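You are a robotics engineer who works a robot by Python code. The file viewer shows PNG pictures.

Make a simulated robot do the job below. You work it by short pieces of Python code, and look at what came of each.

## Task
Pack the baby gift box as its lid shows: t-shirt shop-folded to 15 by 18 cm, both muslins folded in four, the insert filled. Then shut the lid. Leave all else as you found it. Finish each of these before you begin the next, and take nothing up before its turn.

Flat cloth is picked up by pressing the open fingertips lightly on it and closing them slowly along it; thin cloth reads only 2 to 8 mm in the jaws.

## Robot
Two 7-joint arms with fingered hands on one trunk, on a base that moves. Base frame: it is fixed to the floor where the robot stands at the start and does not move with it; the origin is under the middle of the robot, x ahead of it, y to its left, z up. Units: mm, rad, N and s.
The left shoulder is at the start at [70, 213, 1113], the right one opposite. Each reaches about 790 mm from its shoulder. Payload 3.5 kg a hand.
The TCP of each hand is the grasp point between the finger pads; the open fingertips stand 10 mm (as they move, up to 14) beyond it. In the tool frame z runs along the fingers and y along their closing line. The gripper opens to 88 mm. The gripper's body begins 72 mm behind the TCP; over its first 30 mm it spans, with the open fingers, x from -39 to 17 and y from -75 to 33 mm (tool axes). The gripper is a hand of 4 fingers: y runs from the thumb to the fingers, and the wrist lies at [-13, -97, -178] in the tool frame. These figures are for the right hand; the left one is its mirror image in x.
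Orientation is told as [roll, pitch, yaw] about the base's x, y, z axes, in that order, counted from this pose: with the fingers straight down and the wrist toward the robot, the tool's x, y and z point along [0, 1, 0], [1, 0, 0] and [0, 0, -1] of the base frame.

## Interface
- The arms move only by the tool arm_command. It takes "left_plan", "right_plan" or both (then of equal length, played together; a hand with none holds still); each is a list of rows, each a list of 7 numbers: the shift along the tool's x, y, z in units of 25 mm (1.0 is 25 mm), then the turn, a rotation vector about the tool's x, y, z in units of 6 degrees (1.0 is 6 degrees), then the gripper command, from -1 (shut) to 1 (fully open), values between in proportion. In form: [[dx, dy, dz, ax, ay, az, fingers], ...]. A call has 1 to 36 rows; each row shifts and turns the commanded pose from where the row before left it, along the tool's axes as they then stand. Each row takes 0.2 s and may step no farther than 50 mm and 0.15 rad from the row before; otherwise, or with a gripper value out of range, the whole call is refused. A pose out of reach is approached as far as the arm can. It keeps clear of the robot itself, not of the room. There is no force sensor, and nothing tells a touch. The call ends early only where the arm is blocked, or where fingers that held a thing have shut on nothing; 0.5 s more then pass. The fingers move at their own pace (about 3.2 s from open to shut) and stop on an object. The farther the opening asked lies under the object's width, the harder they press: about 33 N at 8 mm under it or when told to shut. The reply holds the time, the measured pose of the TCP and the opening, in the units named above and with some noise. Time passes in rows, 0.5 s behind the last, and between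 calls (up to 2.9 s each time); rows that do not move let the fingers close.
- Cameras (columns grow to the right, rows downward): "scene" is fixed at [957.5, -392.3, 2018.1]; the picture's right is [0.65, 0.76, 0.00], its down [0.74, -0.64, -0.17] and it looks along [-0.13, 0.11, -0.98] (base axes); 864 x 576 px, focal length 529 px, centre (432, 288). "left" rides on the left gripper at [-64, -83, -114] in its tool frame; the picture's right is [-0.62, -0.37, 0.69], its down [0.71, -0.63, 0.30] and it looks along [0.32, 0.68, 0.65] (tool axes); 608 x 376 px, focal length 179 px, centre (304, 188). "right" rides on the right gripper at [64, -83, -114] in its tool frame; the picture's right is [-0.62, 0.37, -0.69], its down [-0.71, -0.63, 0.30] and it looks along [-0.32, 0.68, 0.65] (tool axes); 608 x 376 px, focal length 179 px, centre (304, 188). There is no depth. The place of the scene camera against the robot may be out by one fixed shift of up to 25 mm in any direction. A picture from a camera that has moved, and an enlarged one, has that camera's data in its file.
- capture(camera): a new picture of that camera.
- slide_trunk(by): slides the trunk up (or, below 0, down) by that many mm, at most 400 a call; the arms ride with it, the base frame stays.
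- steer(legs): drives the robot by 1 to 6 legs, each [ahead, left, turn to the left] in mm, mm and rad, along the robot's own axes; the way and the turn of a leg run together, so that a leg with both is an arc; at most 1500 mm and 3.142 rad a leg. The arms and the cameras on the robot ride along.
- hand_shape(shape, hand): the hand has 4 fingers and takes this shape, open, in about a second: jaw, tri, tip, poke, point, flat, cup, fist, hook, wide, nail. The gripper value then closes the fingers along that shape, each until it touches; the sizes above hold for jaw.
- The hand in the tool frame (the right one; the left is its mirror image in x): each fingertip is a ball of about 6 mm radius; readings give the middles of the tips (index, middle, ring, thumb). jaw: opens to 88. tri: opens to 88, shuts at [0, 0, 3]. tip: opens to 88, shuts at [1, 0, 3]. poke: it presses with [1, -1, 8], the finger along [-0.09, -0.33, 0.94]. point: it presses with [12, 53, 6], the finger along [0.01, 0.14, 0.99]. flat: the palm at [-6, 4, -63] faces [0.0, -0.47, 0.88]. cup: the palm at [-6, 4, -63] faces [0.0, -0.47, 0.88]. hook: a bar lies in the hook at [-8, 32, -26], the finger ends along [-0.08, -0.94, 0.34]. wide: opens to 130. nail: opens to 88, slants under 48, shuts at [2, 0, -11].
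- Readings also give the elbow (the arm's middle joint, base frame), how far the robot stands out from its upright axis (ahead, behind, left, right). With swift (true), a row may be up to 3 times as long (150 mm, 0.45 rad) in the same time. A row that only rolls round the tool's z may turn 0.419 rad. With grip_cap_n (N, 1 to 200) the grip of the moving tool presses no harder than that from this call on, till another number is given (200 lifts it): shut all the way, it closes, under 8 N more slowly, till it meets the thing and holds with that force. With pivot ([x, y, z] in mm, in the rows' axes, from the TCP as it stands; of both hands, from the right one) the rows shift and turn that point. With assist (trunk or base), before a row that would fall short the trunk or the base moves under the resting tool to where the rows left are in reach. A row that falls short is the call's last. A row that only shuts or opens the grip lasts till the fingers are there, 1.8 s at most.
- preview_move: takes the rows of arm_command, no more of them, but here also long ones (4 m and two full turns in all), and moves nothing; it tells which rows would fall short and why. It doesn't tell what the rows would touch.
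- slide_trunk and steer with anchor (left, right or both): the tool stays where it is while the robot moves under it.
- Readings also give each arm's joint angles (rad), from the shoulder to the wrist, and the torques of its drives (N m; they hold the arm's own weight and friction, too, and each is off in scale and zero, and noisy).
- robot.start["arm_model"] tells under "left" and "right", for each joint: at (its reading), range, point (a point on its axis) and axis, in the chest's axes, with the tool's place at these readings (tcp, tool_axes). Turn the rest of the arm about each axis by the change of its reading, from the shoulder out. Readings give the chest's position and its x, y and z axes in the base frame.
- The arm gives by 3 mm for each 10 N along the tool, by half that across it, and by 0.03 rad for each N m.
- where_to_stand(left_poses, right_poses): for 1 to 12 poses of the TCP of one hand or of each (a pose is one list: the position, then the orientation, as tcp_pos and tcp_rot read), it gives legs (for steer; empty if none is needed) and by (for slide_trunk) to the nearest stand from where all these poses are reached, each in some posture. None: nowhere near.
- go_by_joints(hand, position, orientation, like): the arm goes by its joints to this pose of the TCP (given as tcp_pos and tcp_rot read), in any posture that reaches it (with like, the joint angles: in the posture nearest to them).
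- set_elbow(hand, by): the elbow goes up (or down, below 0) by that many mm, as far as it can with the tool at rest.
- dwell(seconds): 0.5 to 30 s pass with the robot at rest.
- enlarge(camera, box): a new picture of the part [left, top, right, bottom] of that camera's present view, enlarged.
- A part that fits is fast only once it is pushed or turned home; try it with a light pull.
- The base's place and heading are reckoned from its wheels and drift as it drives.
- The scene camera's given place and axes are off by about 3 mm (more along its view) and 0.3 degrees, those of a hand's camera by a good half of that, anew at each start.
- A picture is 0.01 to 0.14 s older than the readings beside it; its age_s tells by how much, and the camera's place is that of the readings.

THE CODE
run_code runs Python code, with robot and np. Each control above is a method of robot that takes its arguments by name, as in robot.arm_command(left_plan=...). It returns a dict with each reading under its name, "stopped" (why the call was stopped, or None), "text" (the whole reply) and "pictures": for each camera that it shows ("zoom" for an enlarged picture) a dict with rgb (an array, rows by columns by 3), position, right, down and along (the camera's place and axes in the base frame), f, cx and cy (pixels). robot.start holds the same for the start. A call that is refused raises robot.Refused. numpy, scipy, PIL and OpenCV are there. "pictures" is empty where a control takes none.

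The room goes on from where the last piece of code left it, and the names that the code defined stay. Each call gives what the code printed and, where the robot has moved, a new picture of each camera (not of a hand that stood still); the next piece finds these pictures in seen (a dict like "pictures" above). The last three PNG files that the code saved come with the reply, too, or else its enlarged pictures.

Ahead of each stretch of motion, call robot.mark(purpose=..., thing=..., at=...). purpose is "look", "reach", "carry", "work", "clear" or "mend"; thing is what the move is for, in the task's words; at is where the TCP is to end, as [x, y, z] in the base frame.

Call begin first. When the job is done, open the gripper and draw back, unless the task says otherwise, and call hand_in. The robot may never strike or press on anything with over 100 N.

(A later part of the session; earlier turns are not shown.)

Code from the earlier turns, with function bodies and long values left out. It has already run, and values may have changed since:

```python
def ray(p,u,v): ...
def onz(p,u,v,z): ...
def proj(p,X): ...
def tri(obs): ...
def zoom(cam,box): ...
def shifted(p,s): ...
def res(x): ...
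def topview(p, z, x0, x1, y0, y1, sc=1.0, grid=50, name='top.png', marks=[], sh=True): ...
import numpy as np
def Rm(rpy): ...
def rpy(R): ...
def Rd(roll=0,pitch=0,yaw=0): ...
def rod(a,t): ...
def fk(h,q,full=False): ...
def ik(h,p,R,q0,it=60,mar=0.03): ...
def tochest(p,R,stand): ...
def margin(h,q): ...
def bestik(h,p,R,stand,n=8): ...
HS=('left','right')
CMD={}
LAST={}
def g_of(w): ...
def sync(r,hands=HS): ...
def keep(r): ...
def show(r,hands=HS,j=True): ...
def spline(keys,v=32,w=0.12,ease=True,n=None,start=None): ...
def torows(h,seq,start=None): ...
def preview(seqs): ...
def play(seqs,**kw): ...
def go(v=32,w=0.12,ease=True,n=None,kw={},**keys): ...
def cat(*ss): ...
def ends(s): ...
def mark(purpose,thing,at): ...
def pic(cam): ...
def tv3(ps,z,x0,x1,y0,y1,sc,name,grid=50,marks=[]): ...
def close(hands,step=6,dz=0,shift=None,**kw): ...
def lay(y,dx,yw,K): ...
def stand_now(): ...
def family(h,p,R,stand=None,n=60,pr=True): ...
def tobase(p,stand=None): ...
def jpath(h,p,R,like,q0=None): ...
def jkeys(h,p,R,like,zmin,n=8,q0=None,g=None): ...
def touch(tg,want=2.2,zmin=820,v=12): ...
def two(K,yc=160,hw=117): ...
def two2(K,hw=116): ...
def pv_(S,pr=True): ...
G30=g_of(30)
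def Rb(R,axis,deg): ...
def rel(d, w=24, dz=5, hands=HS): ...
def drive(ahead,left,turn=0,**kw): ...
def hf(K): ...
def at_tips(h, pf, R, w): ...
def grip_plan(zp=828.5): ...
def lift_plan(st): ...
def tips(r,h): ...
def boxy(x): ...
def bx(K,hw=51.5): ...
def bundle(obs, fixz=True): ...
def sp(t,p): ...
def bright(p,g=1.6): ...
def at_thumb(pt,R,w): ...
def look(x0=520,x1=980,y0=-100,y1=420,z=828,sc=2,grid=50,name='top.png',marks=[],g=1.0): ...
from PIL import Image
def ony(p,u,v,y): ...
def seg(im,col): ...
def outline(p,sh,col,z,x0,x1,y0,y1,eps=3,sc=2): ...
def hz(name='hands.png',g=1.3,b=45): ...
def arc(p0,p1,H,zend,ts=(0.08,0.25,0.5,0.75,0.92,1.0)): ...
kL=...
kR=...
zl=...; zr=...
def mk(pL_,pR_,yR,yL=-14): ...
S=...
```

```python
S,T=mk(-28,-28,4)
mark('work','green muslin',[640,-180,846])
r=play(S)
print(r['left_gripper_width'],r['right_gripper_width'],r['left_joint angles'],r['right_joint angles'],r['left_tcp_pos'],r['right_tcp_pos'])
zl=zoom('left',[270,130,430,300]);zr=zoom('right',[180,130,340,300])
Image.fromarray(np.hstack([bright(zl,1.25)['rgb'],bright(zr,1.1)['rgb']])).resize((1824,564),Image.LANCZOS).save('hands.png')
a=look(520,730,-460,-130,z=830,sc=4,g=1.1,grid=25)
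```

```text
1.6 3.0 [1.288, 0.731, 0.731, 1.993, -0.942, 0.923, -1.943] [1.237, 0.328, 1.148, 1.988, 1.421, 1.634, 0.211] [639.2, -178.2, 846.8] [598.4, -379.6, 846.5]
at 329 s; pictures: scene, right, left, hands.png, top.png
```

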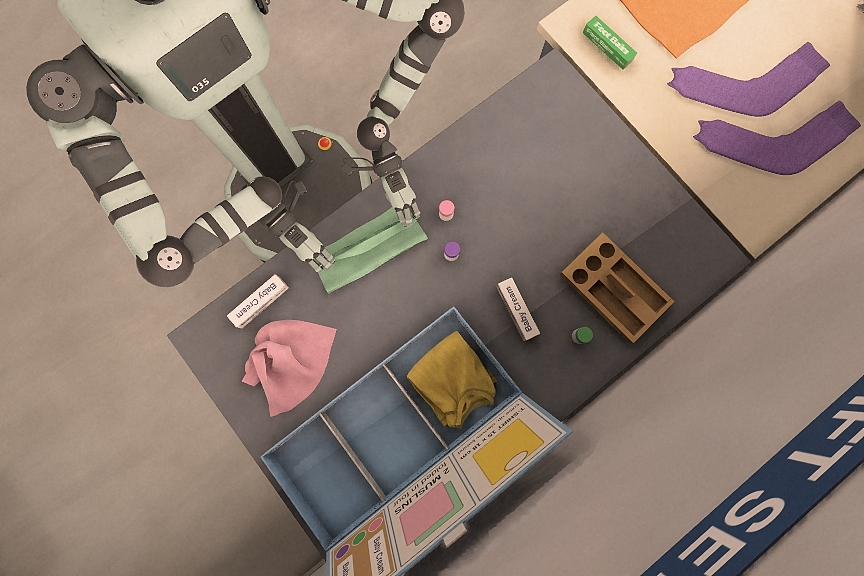

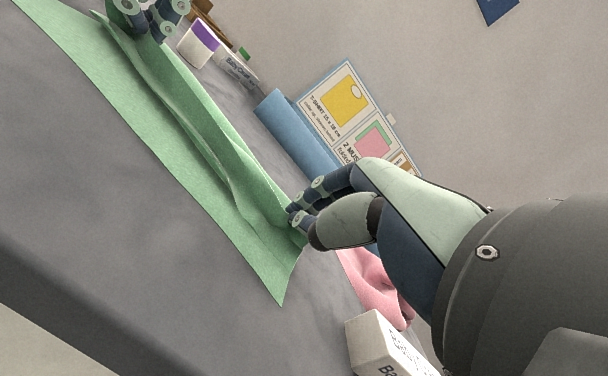

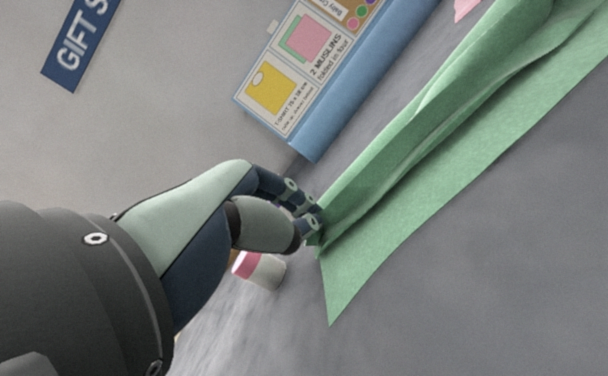

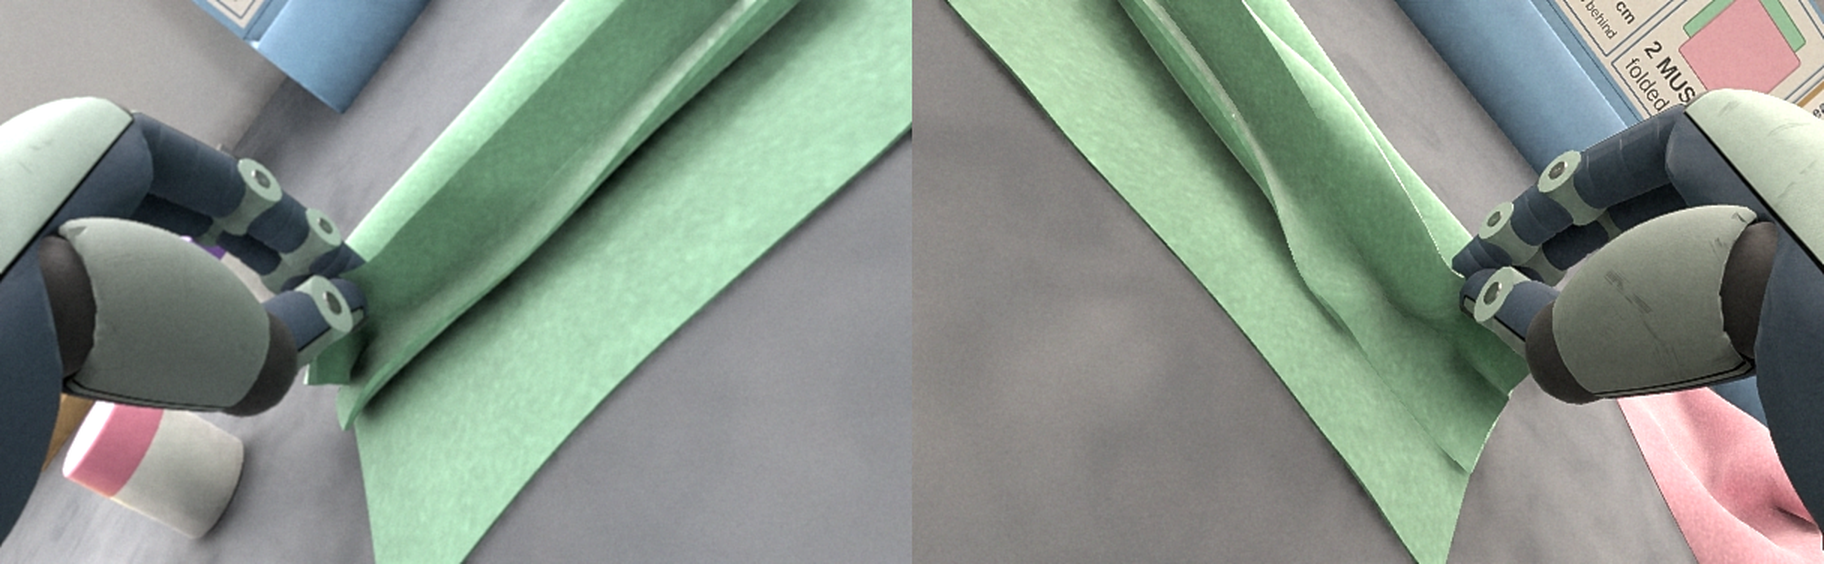

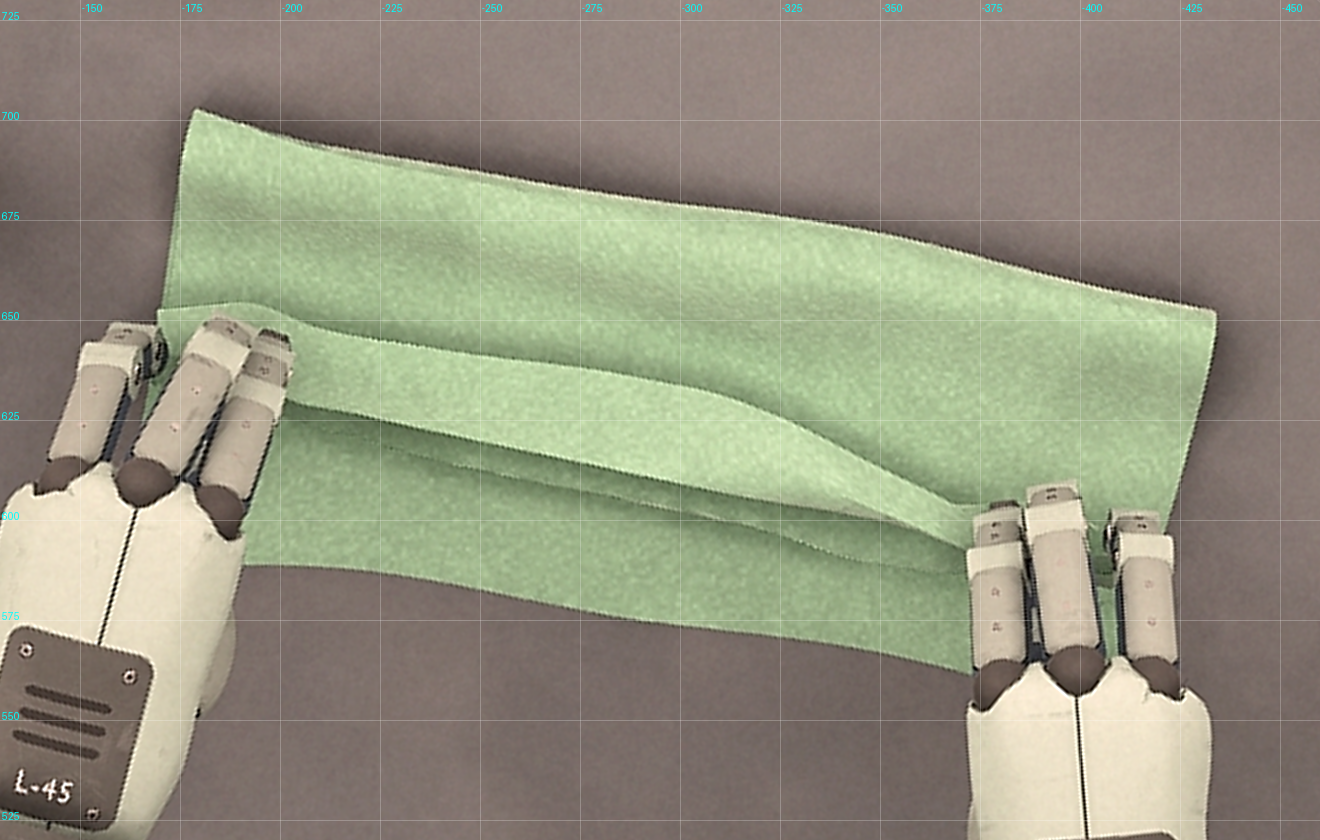

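```python
RL3,RR3=Rd(0,-28,-14),Rd(0,-28,3)
RL4,RR4=Rd(0,-15,-12),Rd(0,-15,-2)
kL=[((675,-186,885),Rd(0,-22,-13),-1),((728,-195,912),RL4,-1)]
kR=[((635,-386,890),Rd(0,-22,1),-1),((697,-396,921),RR4,-1)]
S=spline(dict(left=kL,right=kR),v=16)
if pv_(S):
    mark('mend','green muslin',[728,-195,912])
    r=play(S)
    print(r['left_gripper_width'],r['right_gripper_width'],r['left_joint angles'],r['right_joint angles'],r['left_tcp_pos'],r['right_tcp_pos'])
    pl=pic('left');pr=pic('right')
    a=look(520,780,-460,-130,z=824,sc=3,g=1.1,grid=25)
    tv3([(pl,False),(pr,False)],823,520,780,-470,-110,2.2,'tv.png',25,marks=[tuple(x[:2]) for h in HS for x in tips(LAST,h)])
```

```text
10 rows: every row is in reach
1.6 2.9 [1.553, 0.696, 1.203, 1.831, 0.482, 0.763, -0.988] [1.581, 0.438, 1.271, 1.859, 1.094, 0.969, -0.243] [728.0, -193.3, 912.4] [696.9, -395.5, 921.5]
at 331 s; pictures: scene, right, left, top.png, tv.png
```

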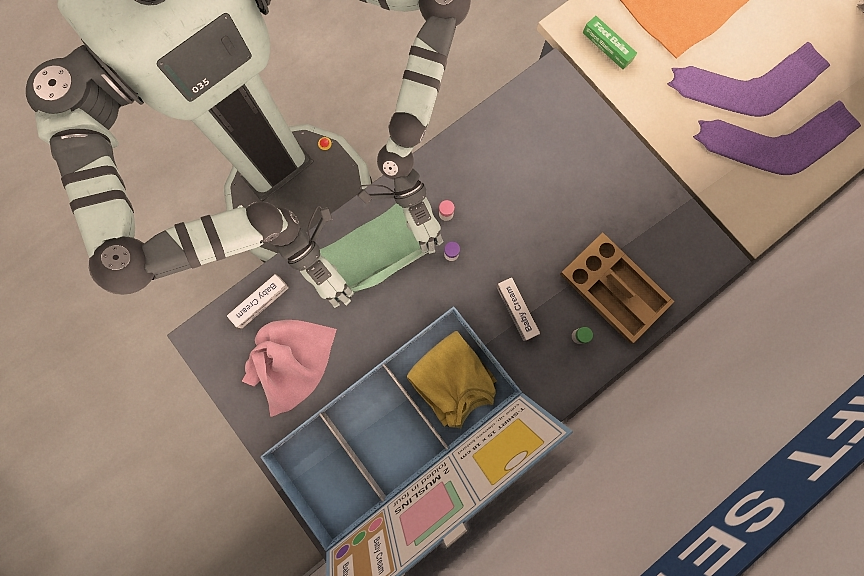

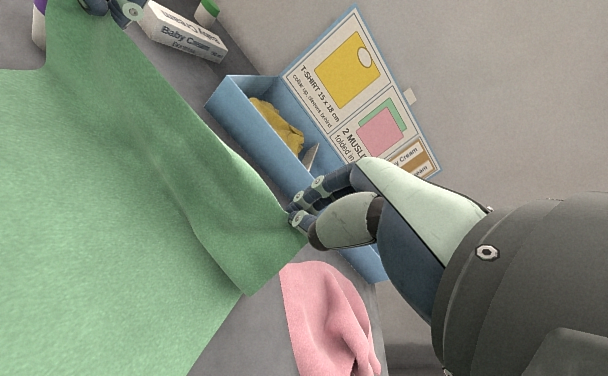

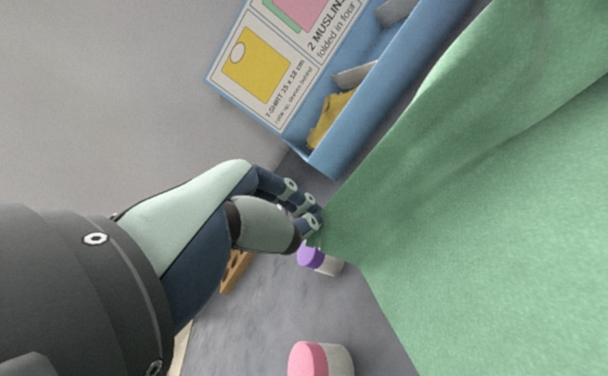

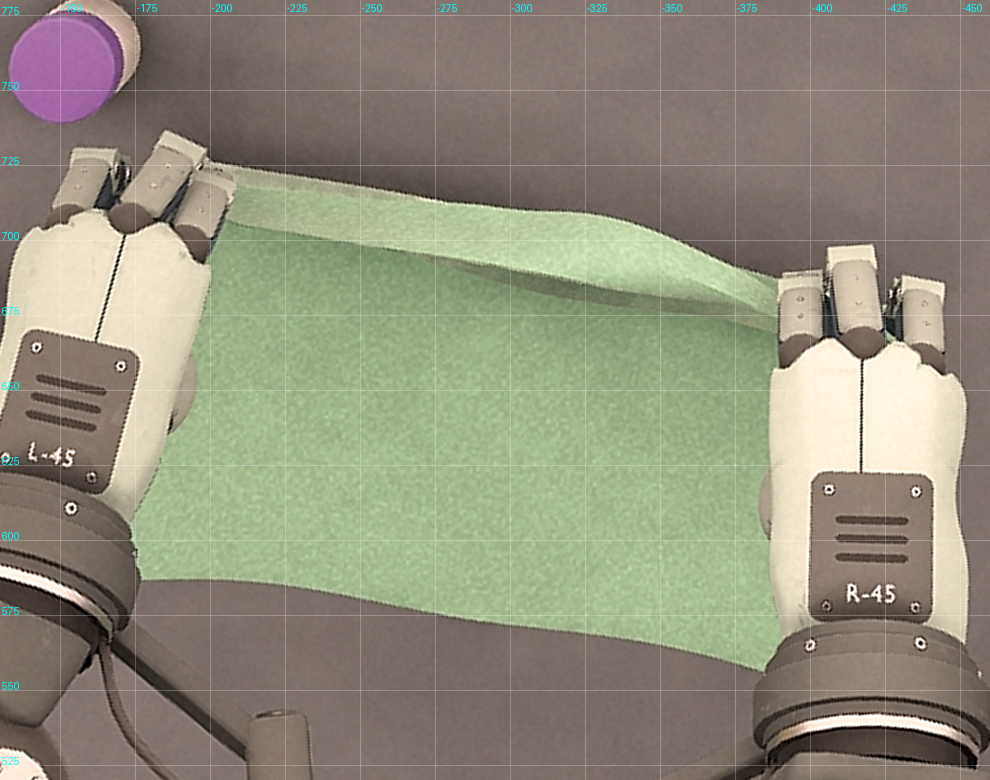

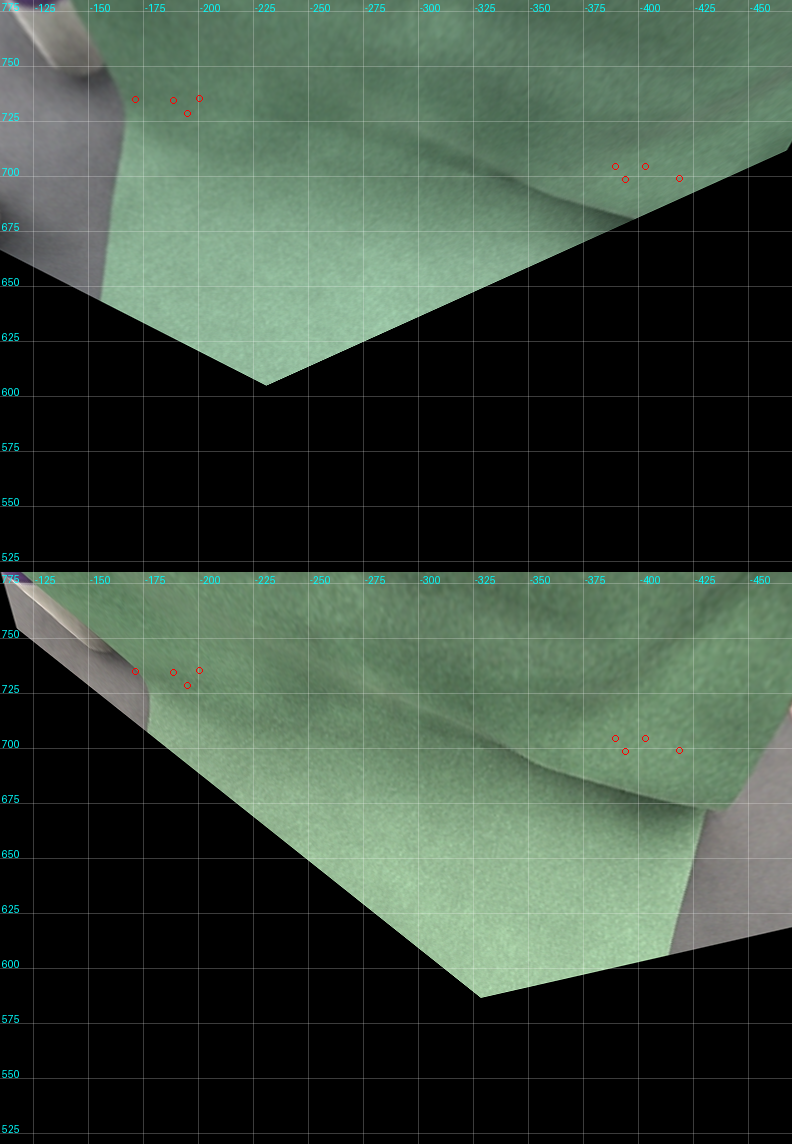

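```python
kL=[((738,-197,914),RL4,-1),((712,-193,905),Rd(0,-20,-12),-1),((675,-186,873),Rd(0,-26,-13),-1),((640,-180,846),RL3,-1)]
kR=[((716,-399,928),RR4,-1),((682,-394,921),Rd(0,-20,0),-1),((636,-386,882),Rd(0,-26,3),-1),((593,-379,846),Rd(0,-28,5),-1)]
S=spline(dict(left=kL,right=kR),v=16)
if pv_(S):
    mark('work','green muslin',[640,-180,846])
    r=play(S)
    print(r['left_gripper_width'],r['right_gripper_width'],r['left_joint angles'],r['right_joint angles'],r['left_tcp_pos'],r['right_tcp_pos'])
    zl=zoom('left',[270,130,430,300]);zr=zoom('right',[180,130,340,300])
    Image.fromarray(np.hstack([bright(zl,1.25)['rgb'],bright(zr,1.1)['rgb']])).resize((1824,564),Image.LANCZOS).save('hands.png')
    a=look(520,750,-460,-130,z=830,sc=4,g=1.1,grid=25)
```

```text
13 rows: every row is in reach
1.6 2.9 [1.326, 0.705, 0.674, 1.986, -0.955, 0.932, -1.906] [1.44, 0.295, 0.855, 2.068, 0.792, 1.585, -0.136] [640.1, -178.1, 846.1] [592.7, -378.3, 846.4]
at 337 s; pictures: scene, right, left, hands.png, top.png
```

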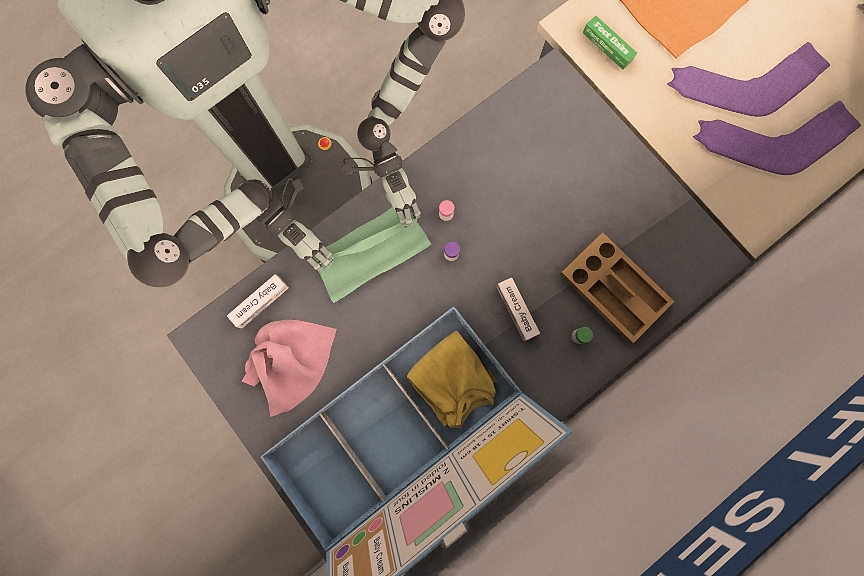

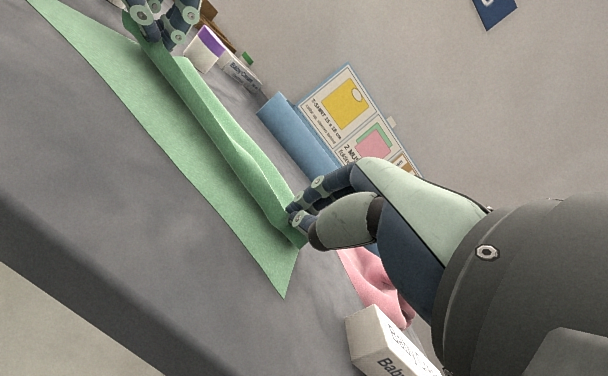

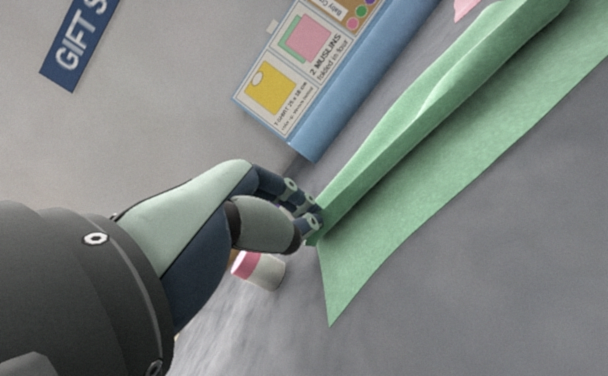

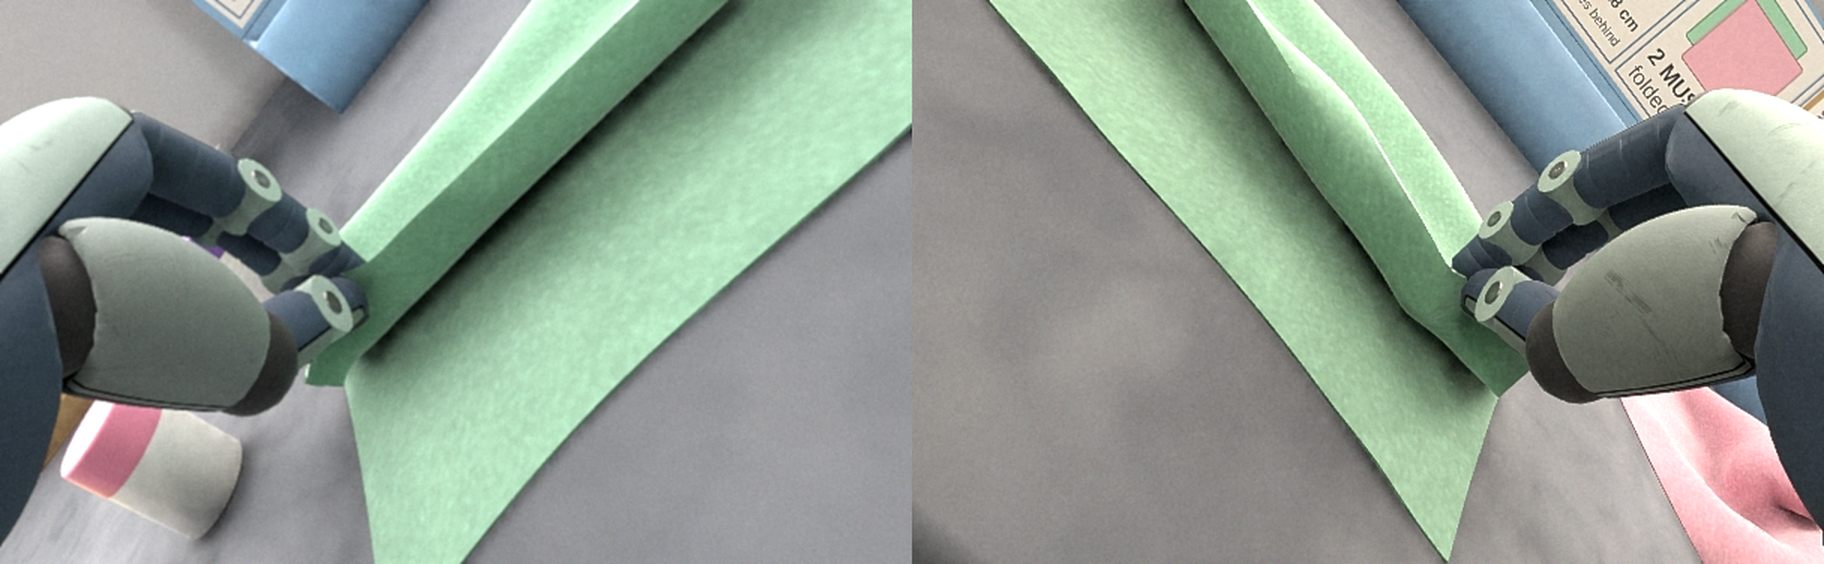

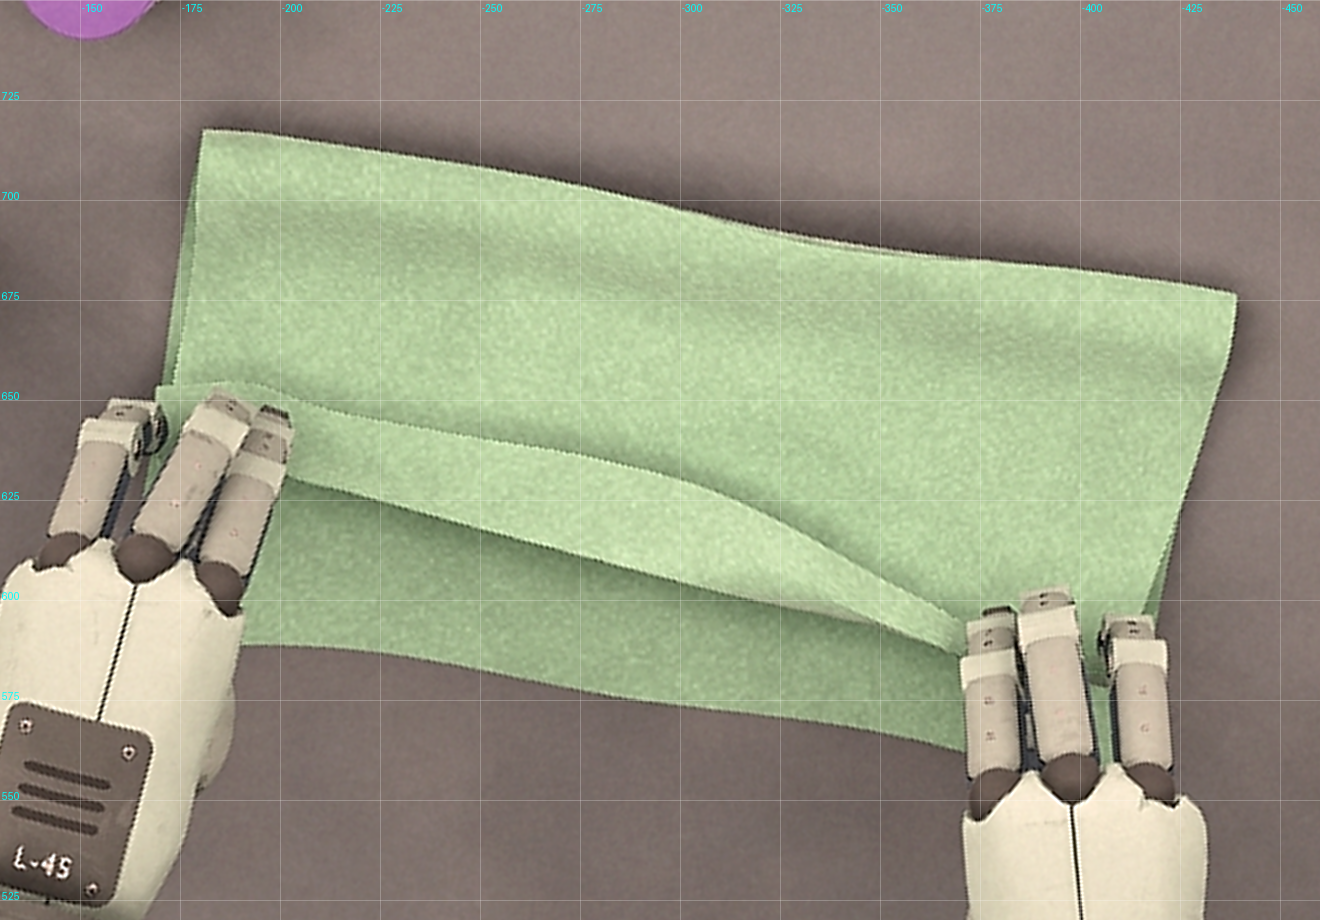

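```python
def fing(h,pf,R,w): return at_tips(h,pf,R,w)
oL=tips(LAST,'left')[:2].mean(0);oR=tips(LAST,'right')[:2].mean(0);print(oL,oR)
u=np.array([0.985,-0.17,0])
kL=[fing('left',oL-u*d+[0,0,dz],Rd(0,p,-14),w) for d,dz,p,w in [(2,0,-26,10),(6,-1,-22,18),(14,-4,-17,22),(26,-6,-12,22),(40,-7,-8,22),(54,-6,-5,22),(64,0,-3,22)]]
kR=[fing('right',oR-u*d+[0,0,dz],Rd(0,p,5),w) for d,dz,p,w in [(1,0,-26,10),(4,-1,-22,18),(10,-4,-17,22),(19,-6,-12,22),(29,-7,-8,22),(39,-6,-5,22),(46,0,-3,22)]]
S=dict(left=kL,right=kR)
print([k[0].round() for k in kL],[k[0].round() for k in kR])
T=spline(dict(left=[((585,-160,900),Rd(0,0,-14),g_of(26))],right=[((560,-375,900),Rd(0,0,12),g_of(26))]),v=25,start=ends(S))
ok=pv_(cat(S,T))
```

```text
[ 646.7 -180.3  846.8] [ 600.15 -378.45  847.35]
[array([ 633., -179.,  845.]), array([ 626., -178.,  843.]), array([ 616., -176.,  841.]), array([ 604., -174.,  840.]), array([ 590., -171.,  840.]), array([ 576., -169.,  842.]), array([ 567., -167.,  849.])] [array([ 588., -377.,  845.]), array([ 581., -377.,  844.]), array([ 573., -376.,  841.]), array([ 564., -375.,  841.]), array([ 554., -373.,  841.]), array([ 544., -371.,  843.]), array([ 538., -370.,  849.])]
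11 rows: every row is in reach
at 337 s; pictures: scene
```

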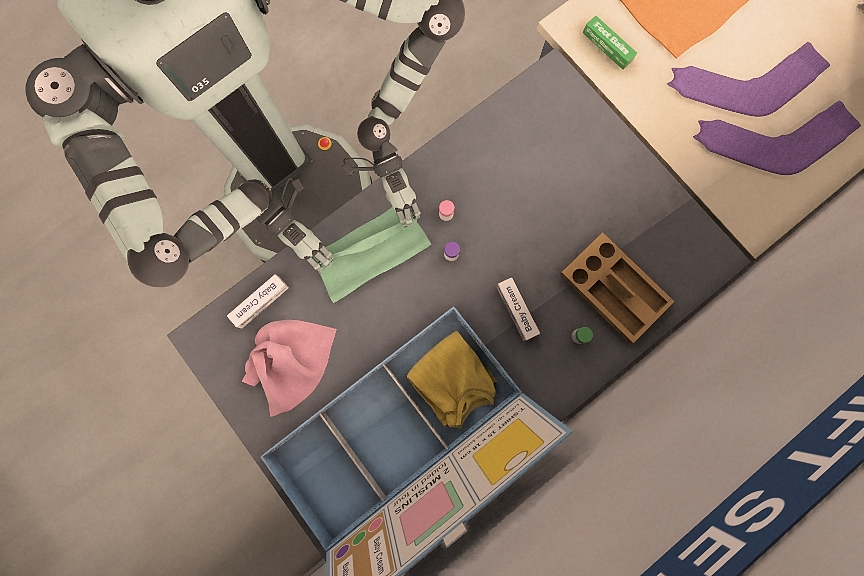

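```python
S=dict(left=[(CMD['left'][0],CMD['left'][1],g_of(8))]+kL,right=[(CMD['right'][0],CMD['right'][1],g_of(8))]+kR)
T=spline(dict(left=[((570,-150,890),Rd(0,0,-16),g_of(26)),((590,-70,945),Rd(0,0,-20),G30)],right=[((545,-368,885),Rd(0,0,15),g_of(26)),((570,-345,935),Rd(0,0,38),g_of(34))]),v=30,start=ends(S))
if pv_(cat(S,T)):
    mark('clear','green muslin',[590,-70,945])
    r=play(cat(S,T))
    pl=pic('left');pr=pic('right')
    a=look(500,750,-470,-120,z=826,sc=3.5,g=1.1,grid=25)
    print(r['right_joint angles'],r['left_joint angles'])
```

```text
15 rows: right hand would fall short: row 12, 13, 14, 15 (row 12: joint 3, 7 at its end (1 is at the shoulder); short by 15.0 mm and 0.105 rad; another posture of the arm reaches the last pose; with assist the robot looks for a place from which the rows are in reach)
at 337 s; pictures: scene
```

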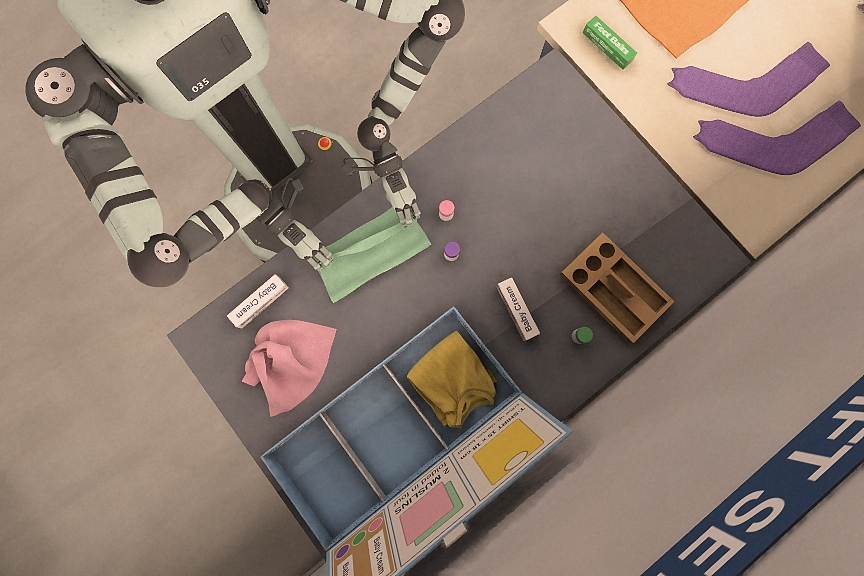

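```python
print(robot.start['arm_model']['right']['joints'] if 'joints' in robot.start['arm_model']['right'] else robot.start['arm_model']['right'])
for kr in [[((550,-372,880),Rd(0,0,8),g_of(26)),((600,-360,925),Rd(0,0,25),g_of(34))],
           [((555,-372,880),Rd(0,0,10),g_of(26)),((610,-345,925),Rd(0,0,35),g_of(34))],
           [((560,-375,900),Rd(0,0,12),g_of(26)),((620,-330,930),Rd(0,0,40),g_of(34))]]:
    T=spline(dict(left=[((575,-150,890),Rd(0,0,-16),g_of(26)),((600,-70,945),Rd(0,0,-20),G30)],right=kr),v=30,start=ends(S))
    pv_(cat(S,T))
```

```text
{'at': [2.96549, 0.17, -1.05941, 1.04196, -1.45927, -0.94457, 0.50231], 'range': [[-1.15192, 2.96706], [-0.40143, 2.56563], [-2.56563, 2.56563], [0.03491, 2.51327], [-1.46608, 1.46608], [-2.00713, 2.00713], [-3.00197, 3.00197]], 'point': [[67.2, -144.0, 0.5], [67.2, -211.5, 0.6], [82.3, -226.4, 86.6], [130.6, -285.9, 280.5], [234.6, -460.8, 372.9], [301.2, -432.8, 370.3], [334.6, -433.2, 326.6]], 'axis': [[0.0, -1.0, 0.0013], [0.985, -0.0002, -0.1727], [0.1702, -0.1679, 0.971], [0.8733, 0.4822, -0.0697], [0.0834, -0.2888, -0.9537], [0.3798, -0.8756, 0.2984], [0.6076, -0.0071, -0.7942]], 'slides': [False, False, False, False, False, False, False], 'tcp': [399.4, -421.7, 193.1], 'tool_axes': [[0.003, 1.0, -0.0067], [1.0, -0.003, 0.0072], [0.0072, -0.0067, -1.0]]}
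15 rows: right hand would fall short: row 13, 14, 15 (row 13: joint 3, 7 at its end (1 is at the shoulder); short by 13.0 mm and 0.052 rad; another posture of the arm reaches the last pose; with assist the robot looks for a place from which the rows are in reach)
15 rows: right hand would fall short: row 12, 13, 14, 15 (row 12: joint 3, 7 at its end (1 is at the shoulder); short by 13.0 mm and 0.07 rad; another posture of the arm reaches the last pose; with assist the robot looks for a place from which the rows are in reach)
16 rows: right hand would fall short: row 12, 13, 14, 15, 16 (row 12: joint 3, 7 at its end (1 is at the shoulder); short by 9.0 mm and 0.07 rad; another posture of the arm reaches the last pose; with assist the robot looks for a place from which the rows are in reach)
at 337 s; pictures: scene
```

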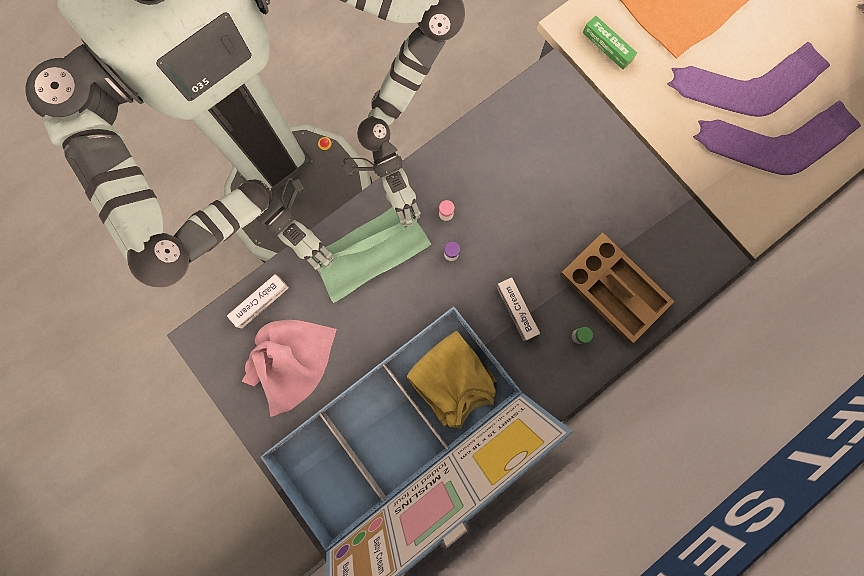

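```python
def mkrel(seq,yaws):
    kR=[fing('right',oR-u*d+[0,0,dz],Rd(0,p,y),w) for (d,dz,p,w),y in zip(seq,yaws)]
    return dict(left=[(CMD['left'][0],CMD['left'][1],g_of(8))]+kL,right=[(CMD['right'][0],Rd(0,-24,5),g_of(8))]+kR)
res=[]
for seq,yaws in [([(0,0,-18,10),(2,-1,-11,18),(8,-4,-5,22),(17,-6,-1,22),(27,-7,0,22),(37,-6,0,22),(44,0,0,22)],[5]*7),
                 ([(0,0,-18,10),(2,-1,-11,18),(8,-4,-5,22),(17,-6,-1,22),(27,-7,0,22),(37,-6,0,22),(44,0,0,22)],[7,10,13,16,19,22,25]),
                 ([(0,0,-18,10),(2,-1,-11,18),(8,-4,-5,22),(17,-6,-1,22),(27,-7,0,22),(37,-6,0,22),(44,0,0,22)],[3,0,-2,-4,-4,-4,-4])]:
    S=mkrel(seq,yaws)
    T=spline(dict(left=[((575,-150,890),Rd(0,0,-16),g_of(26)),((600,-70,945),Rd(0,0,-20),G30)],right=[((550,-368,885),Rd(0,0,yaws[-1]+10),g_of(26)),((580,-345,930),Rd(0,0,40),g_of(34))]),v=30,start=ends(S))
    res.append((S,T));pv_(cat(S,T))
```

```text
15 rows: every row is in reach
15 rows: every row is in reach
16 rows: right hand would fall short: row 13, 14, 15 (row 13: joint 3, 7 at its end (1 is at the shoulder); short by 13.0 mm and 0.122 rad; another posture of the arm reaches the last pose; with assist the robot looks for a place from which the rows are in reach)
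at 337 s; pictures: scene
```

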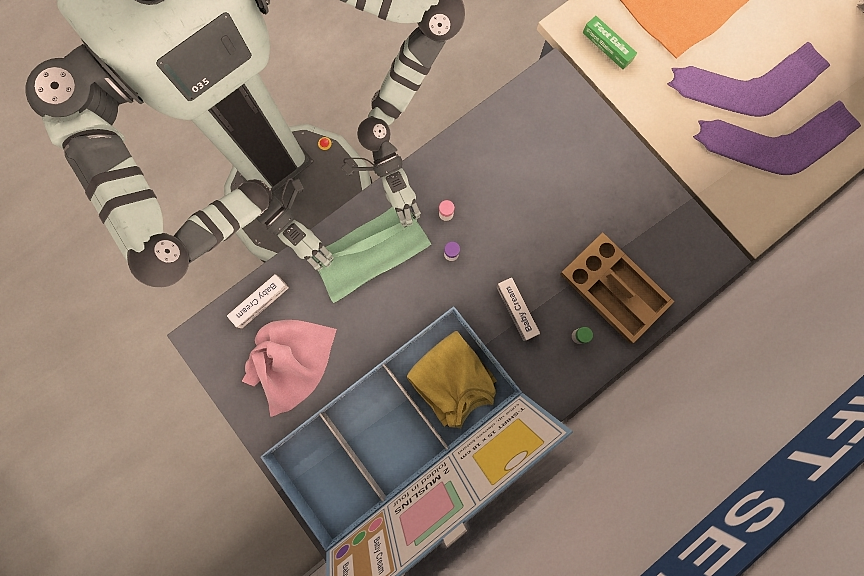

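```python
S,T=res[1]
mark('clear','green muslin',[580,-345,930])
r=play(cat(S,T))
pl=pic('left');pr=pic('right')
a=look(500,750,-470,-120,z=826,sc=3.5,g=1.1,grid=25)
print(r['right_joint angles'],r['left_joint angles'],r['stopped'])
```

```text
[1.941, 0.463, 0.918, 2.155, 0.557, 0.457, -0.782] [1.868, 1.222, 1.08, 2.225, 0.784, 0.407, -1.065] None
at 342 s; pictures: scene, right, left, top.png
```

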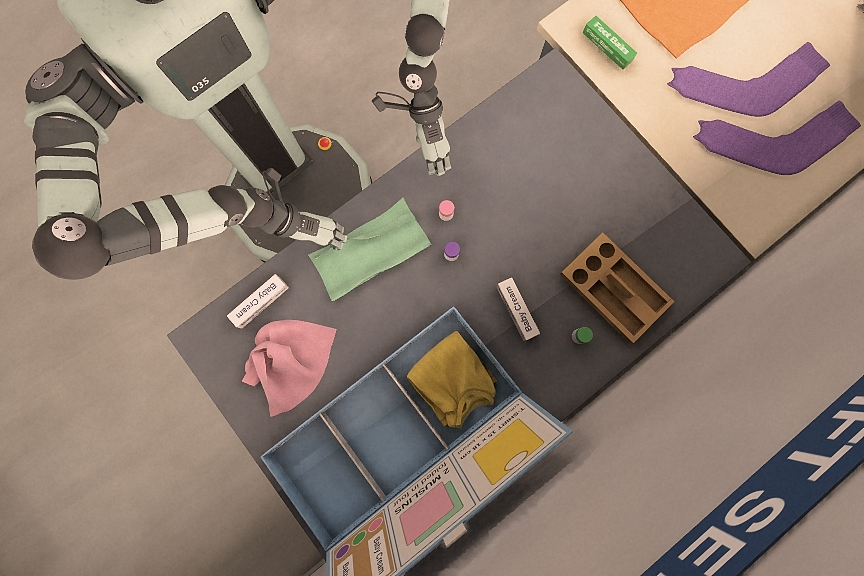

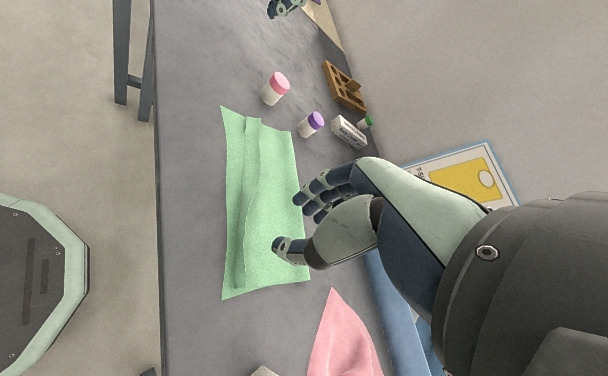

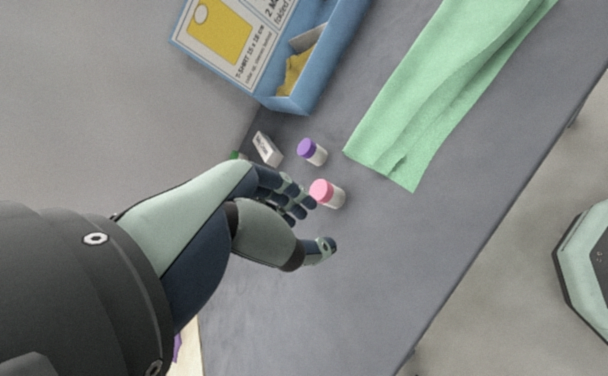

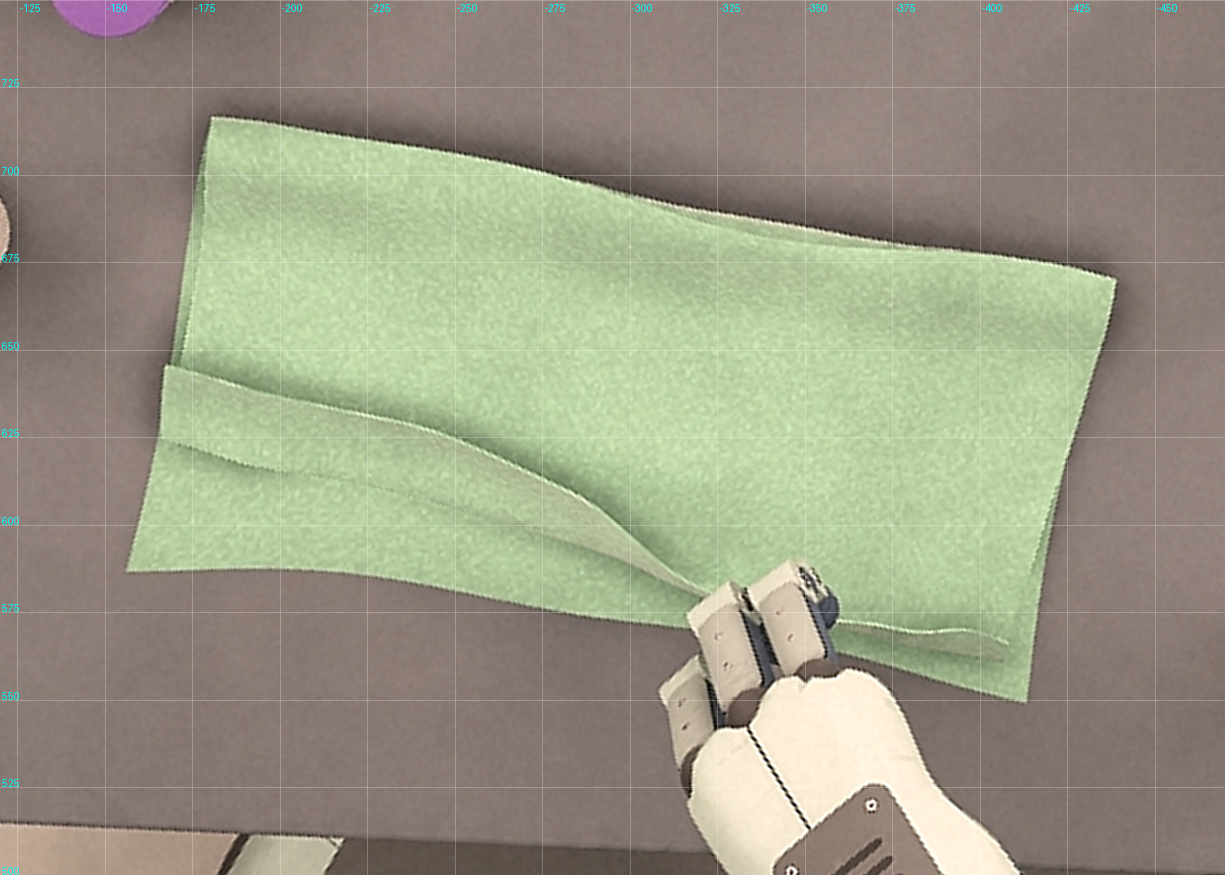

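```python
zl=zoom('left',[335,100,475,200]);zr=zoom('right',[170,95,330,205]);zr2=zoom('right',[170,200,330,310])
Image.fromarray(bright(zl,1.1)['rgb']).resize((1216,752),Image.LANCZOS).save('zl.png')
Image.fromarray(np.vstack([zr['rgb'],zr2['rgb']])).resize((912,1128),Image.LANCZOS).save('zr.png')
tv3([(pl,False),(pr,False)],826,530,740,-460,-130,2.6,'tv.png',25)
```

```text
at 342 s; pictures: zl.png, zr.png, tv.png
```

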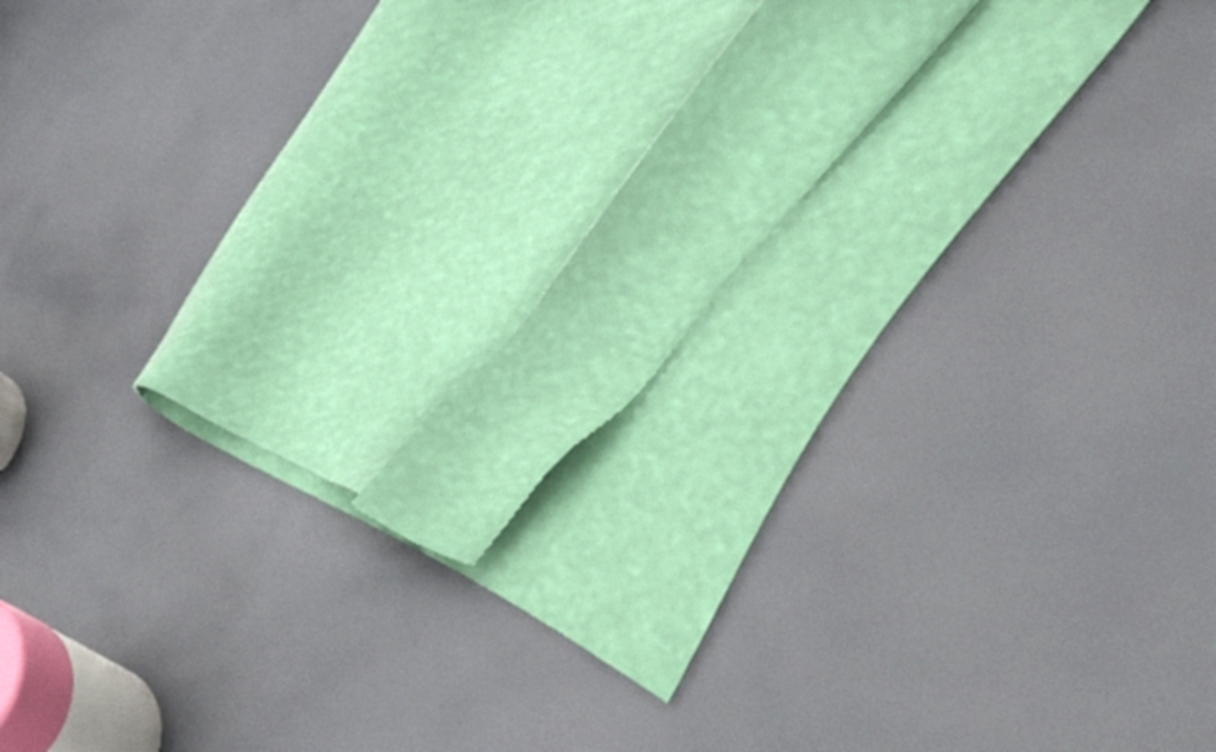

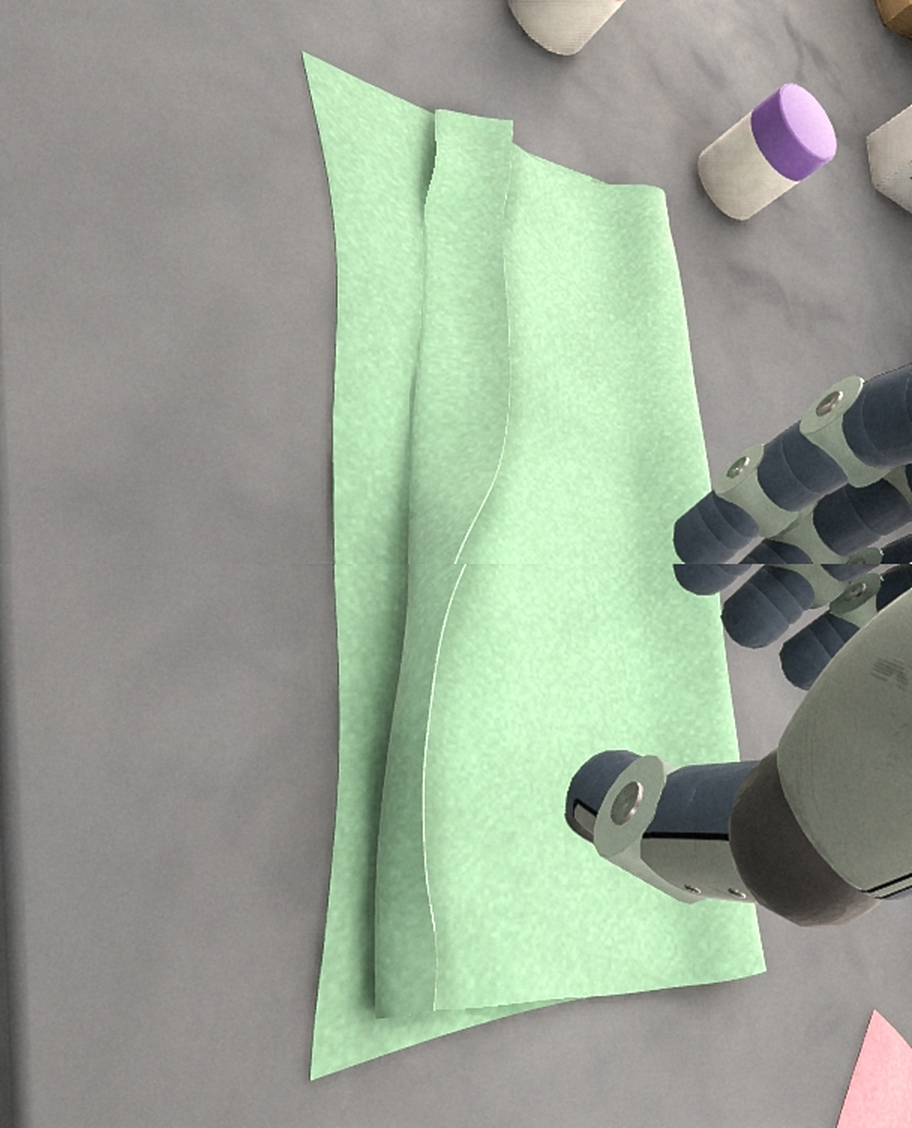

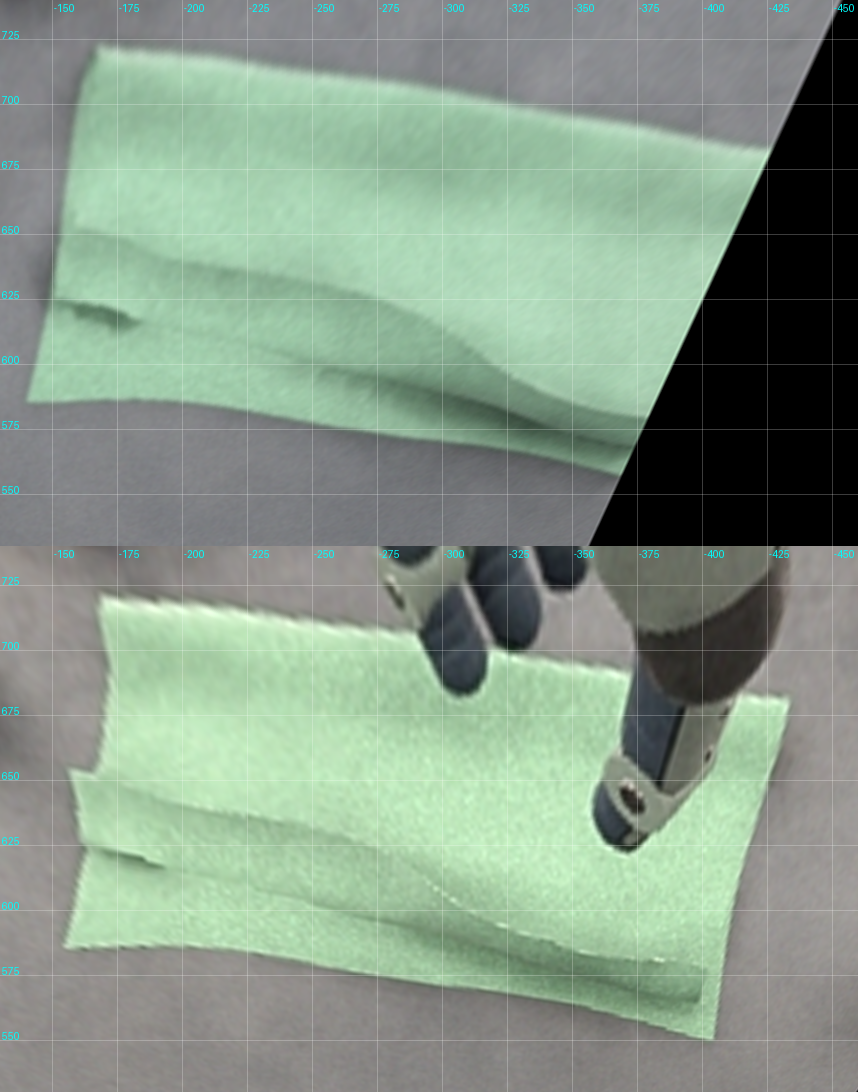

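```python
RLs,RRs=Rd(0,0.3,-18),Rd(0,0,12)
fL=np.array([678,-213,826.5]);fR=np.array([632,-349,826.5])
aL=at_tips('left',fL+[0,0,12],RLs,12);aR=at_tips('right',fR+[0,0,12],RRs,12)
S=spline(dict(left=[((650,-165,905),Rd(0,0,-19),g_of(18)),(aL[0]+[0,3,18],RLs,aL[2]),aL],right=[((605,-350,895),Rd(0,0,24),g_of(20)),(aR[0]+[0,0,15],RRs,aR[2]),aR]),v=26)
def spread(h,f,R,w0,w1,n): return [at_tips(h,f,R,w0+(w1-w0)*(i+1)/n) for i in range(n)]
T=dict(left=spread('left',fL,RLs,12,86,16),right=spread('right',fR,RRs,12,74,16))
print(T['left'][-1][0],T['right'][-1][0])
if pv_(cat(S,T)):
    mark('mend','green muslin',aL[0].round().tolist())
    r=play(S)
    r=touch({'left':(at_tips('left',fL,RLs,12)[0],RLs),'right':(at_tips('right',fR,RRs,12)[0],RRs)},want=1.8)
    print(tips(r,'left'),tips(r,'right'))
    pl=pic('left');pr=pic('right')
    tv3([(pl,False),(pr,False)],826,530,740,-460,-130,2.6,'tv.png',25,marks=[tuple(x[:2]) for h in HS for x in tips(LAST,h)])
```

```text
[ 630.8  -199.77  829.76] [ 589.52 -355.98  829.5 ]
26 rows: every row is in reach
press {'left': np.float64(1.8), 'right': np.float64(0.9)}
press {'left': np.float64(1.9), 'right': np.float64(2.7)}
[[ 675.7 -218.8  828.5]
 [ 680.7 -205.6  827.4]
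 [ 684.4 -192.5  831.7]
 [ 653.4 -207.6  828.8]] [[ 628.8 -341.7  827.3]
 [ 633.9 -354.7  826.7]
 [ 635.7 -369.   830.1]
 [ 606.7 -352.1  826.9]]
at 345 s; pictures: scene, right, left, tv.png
```

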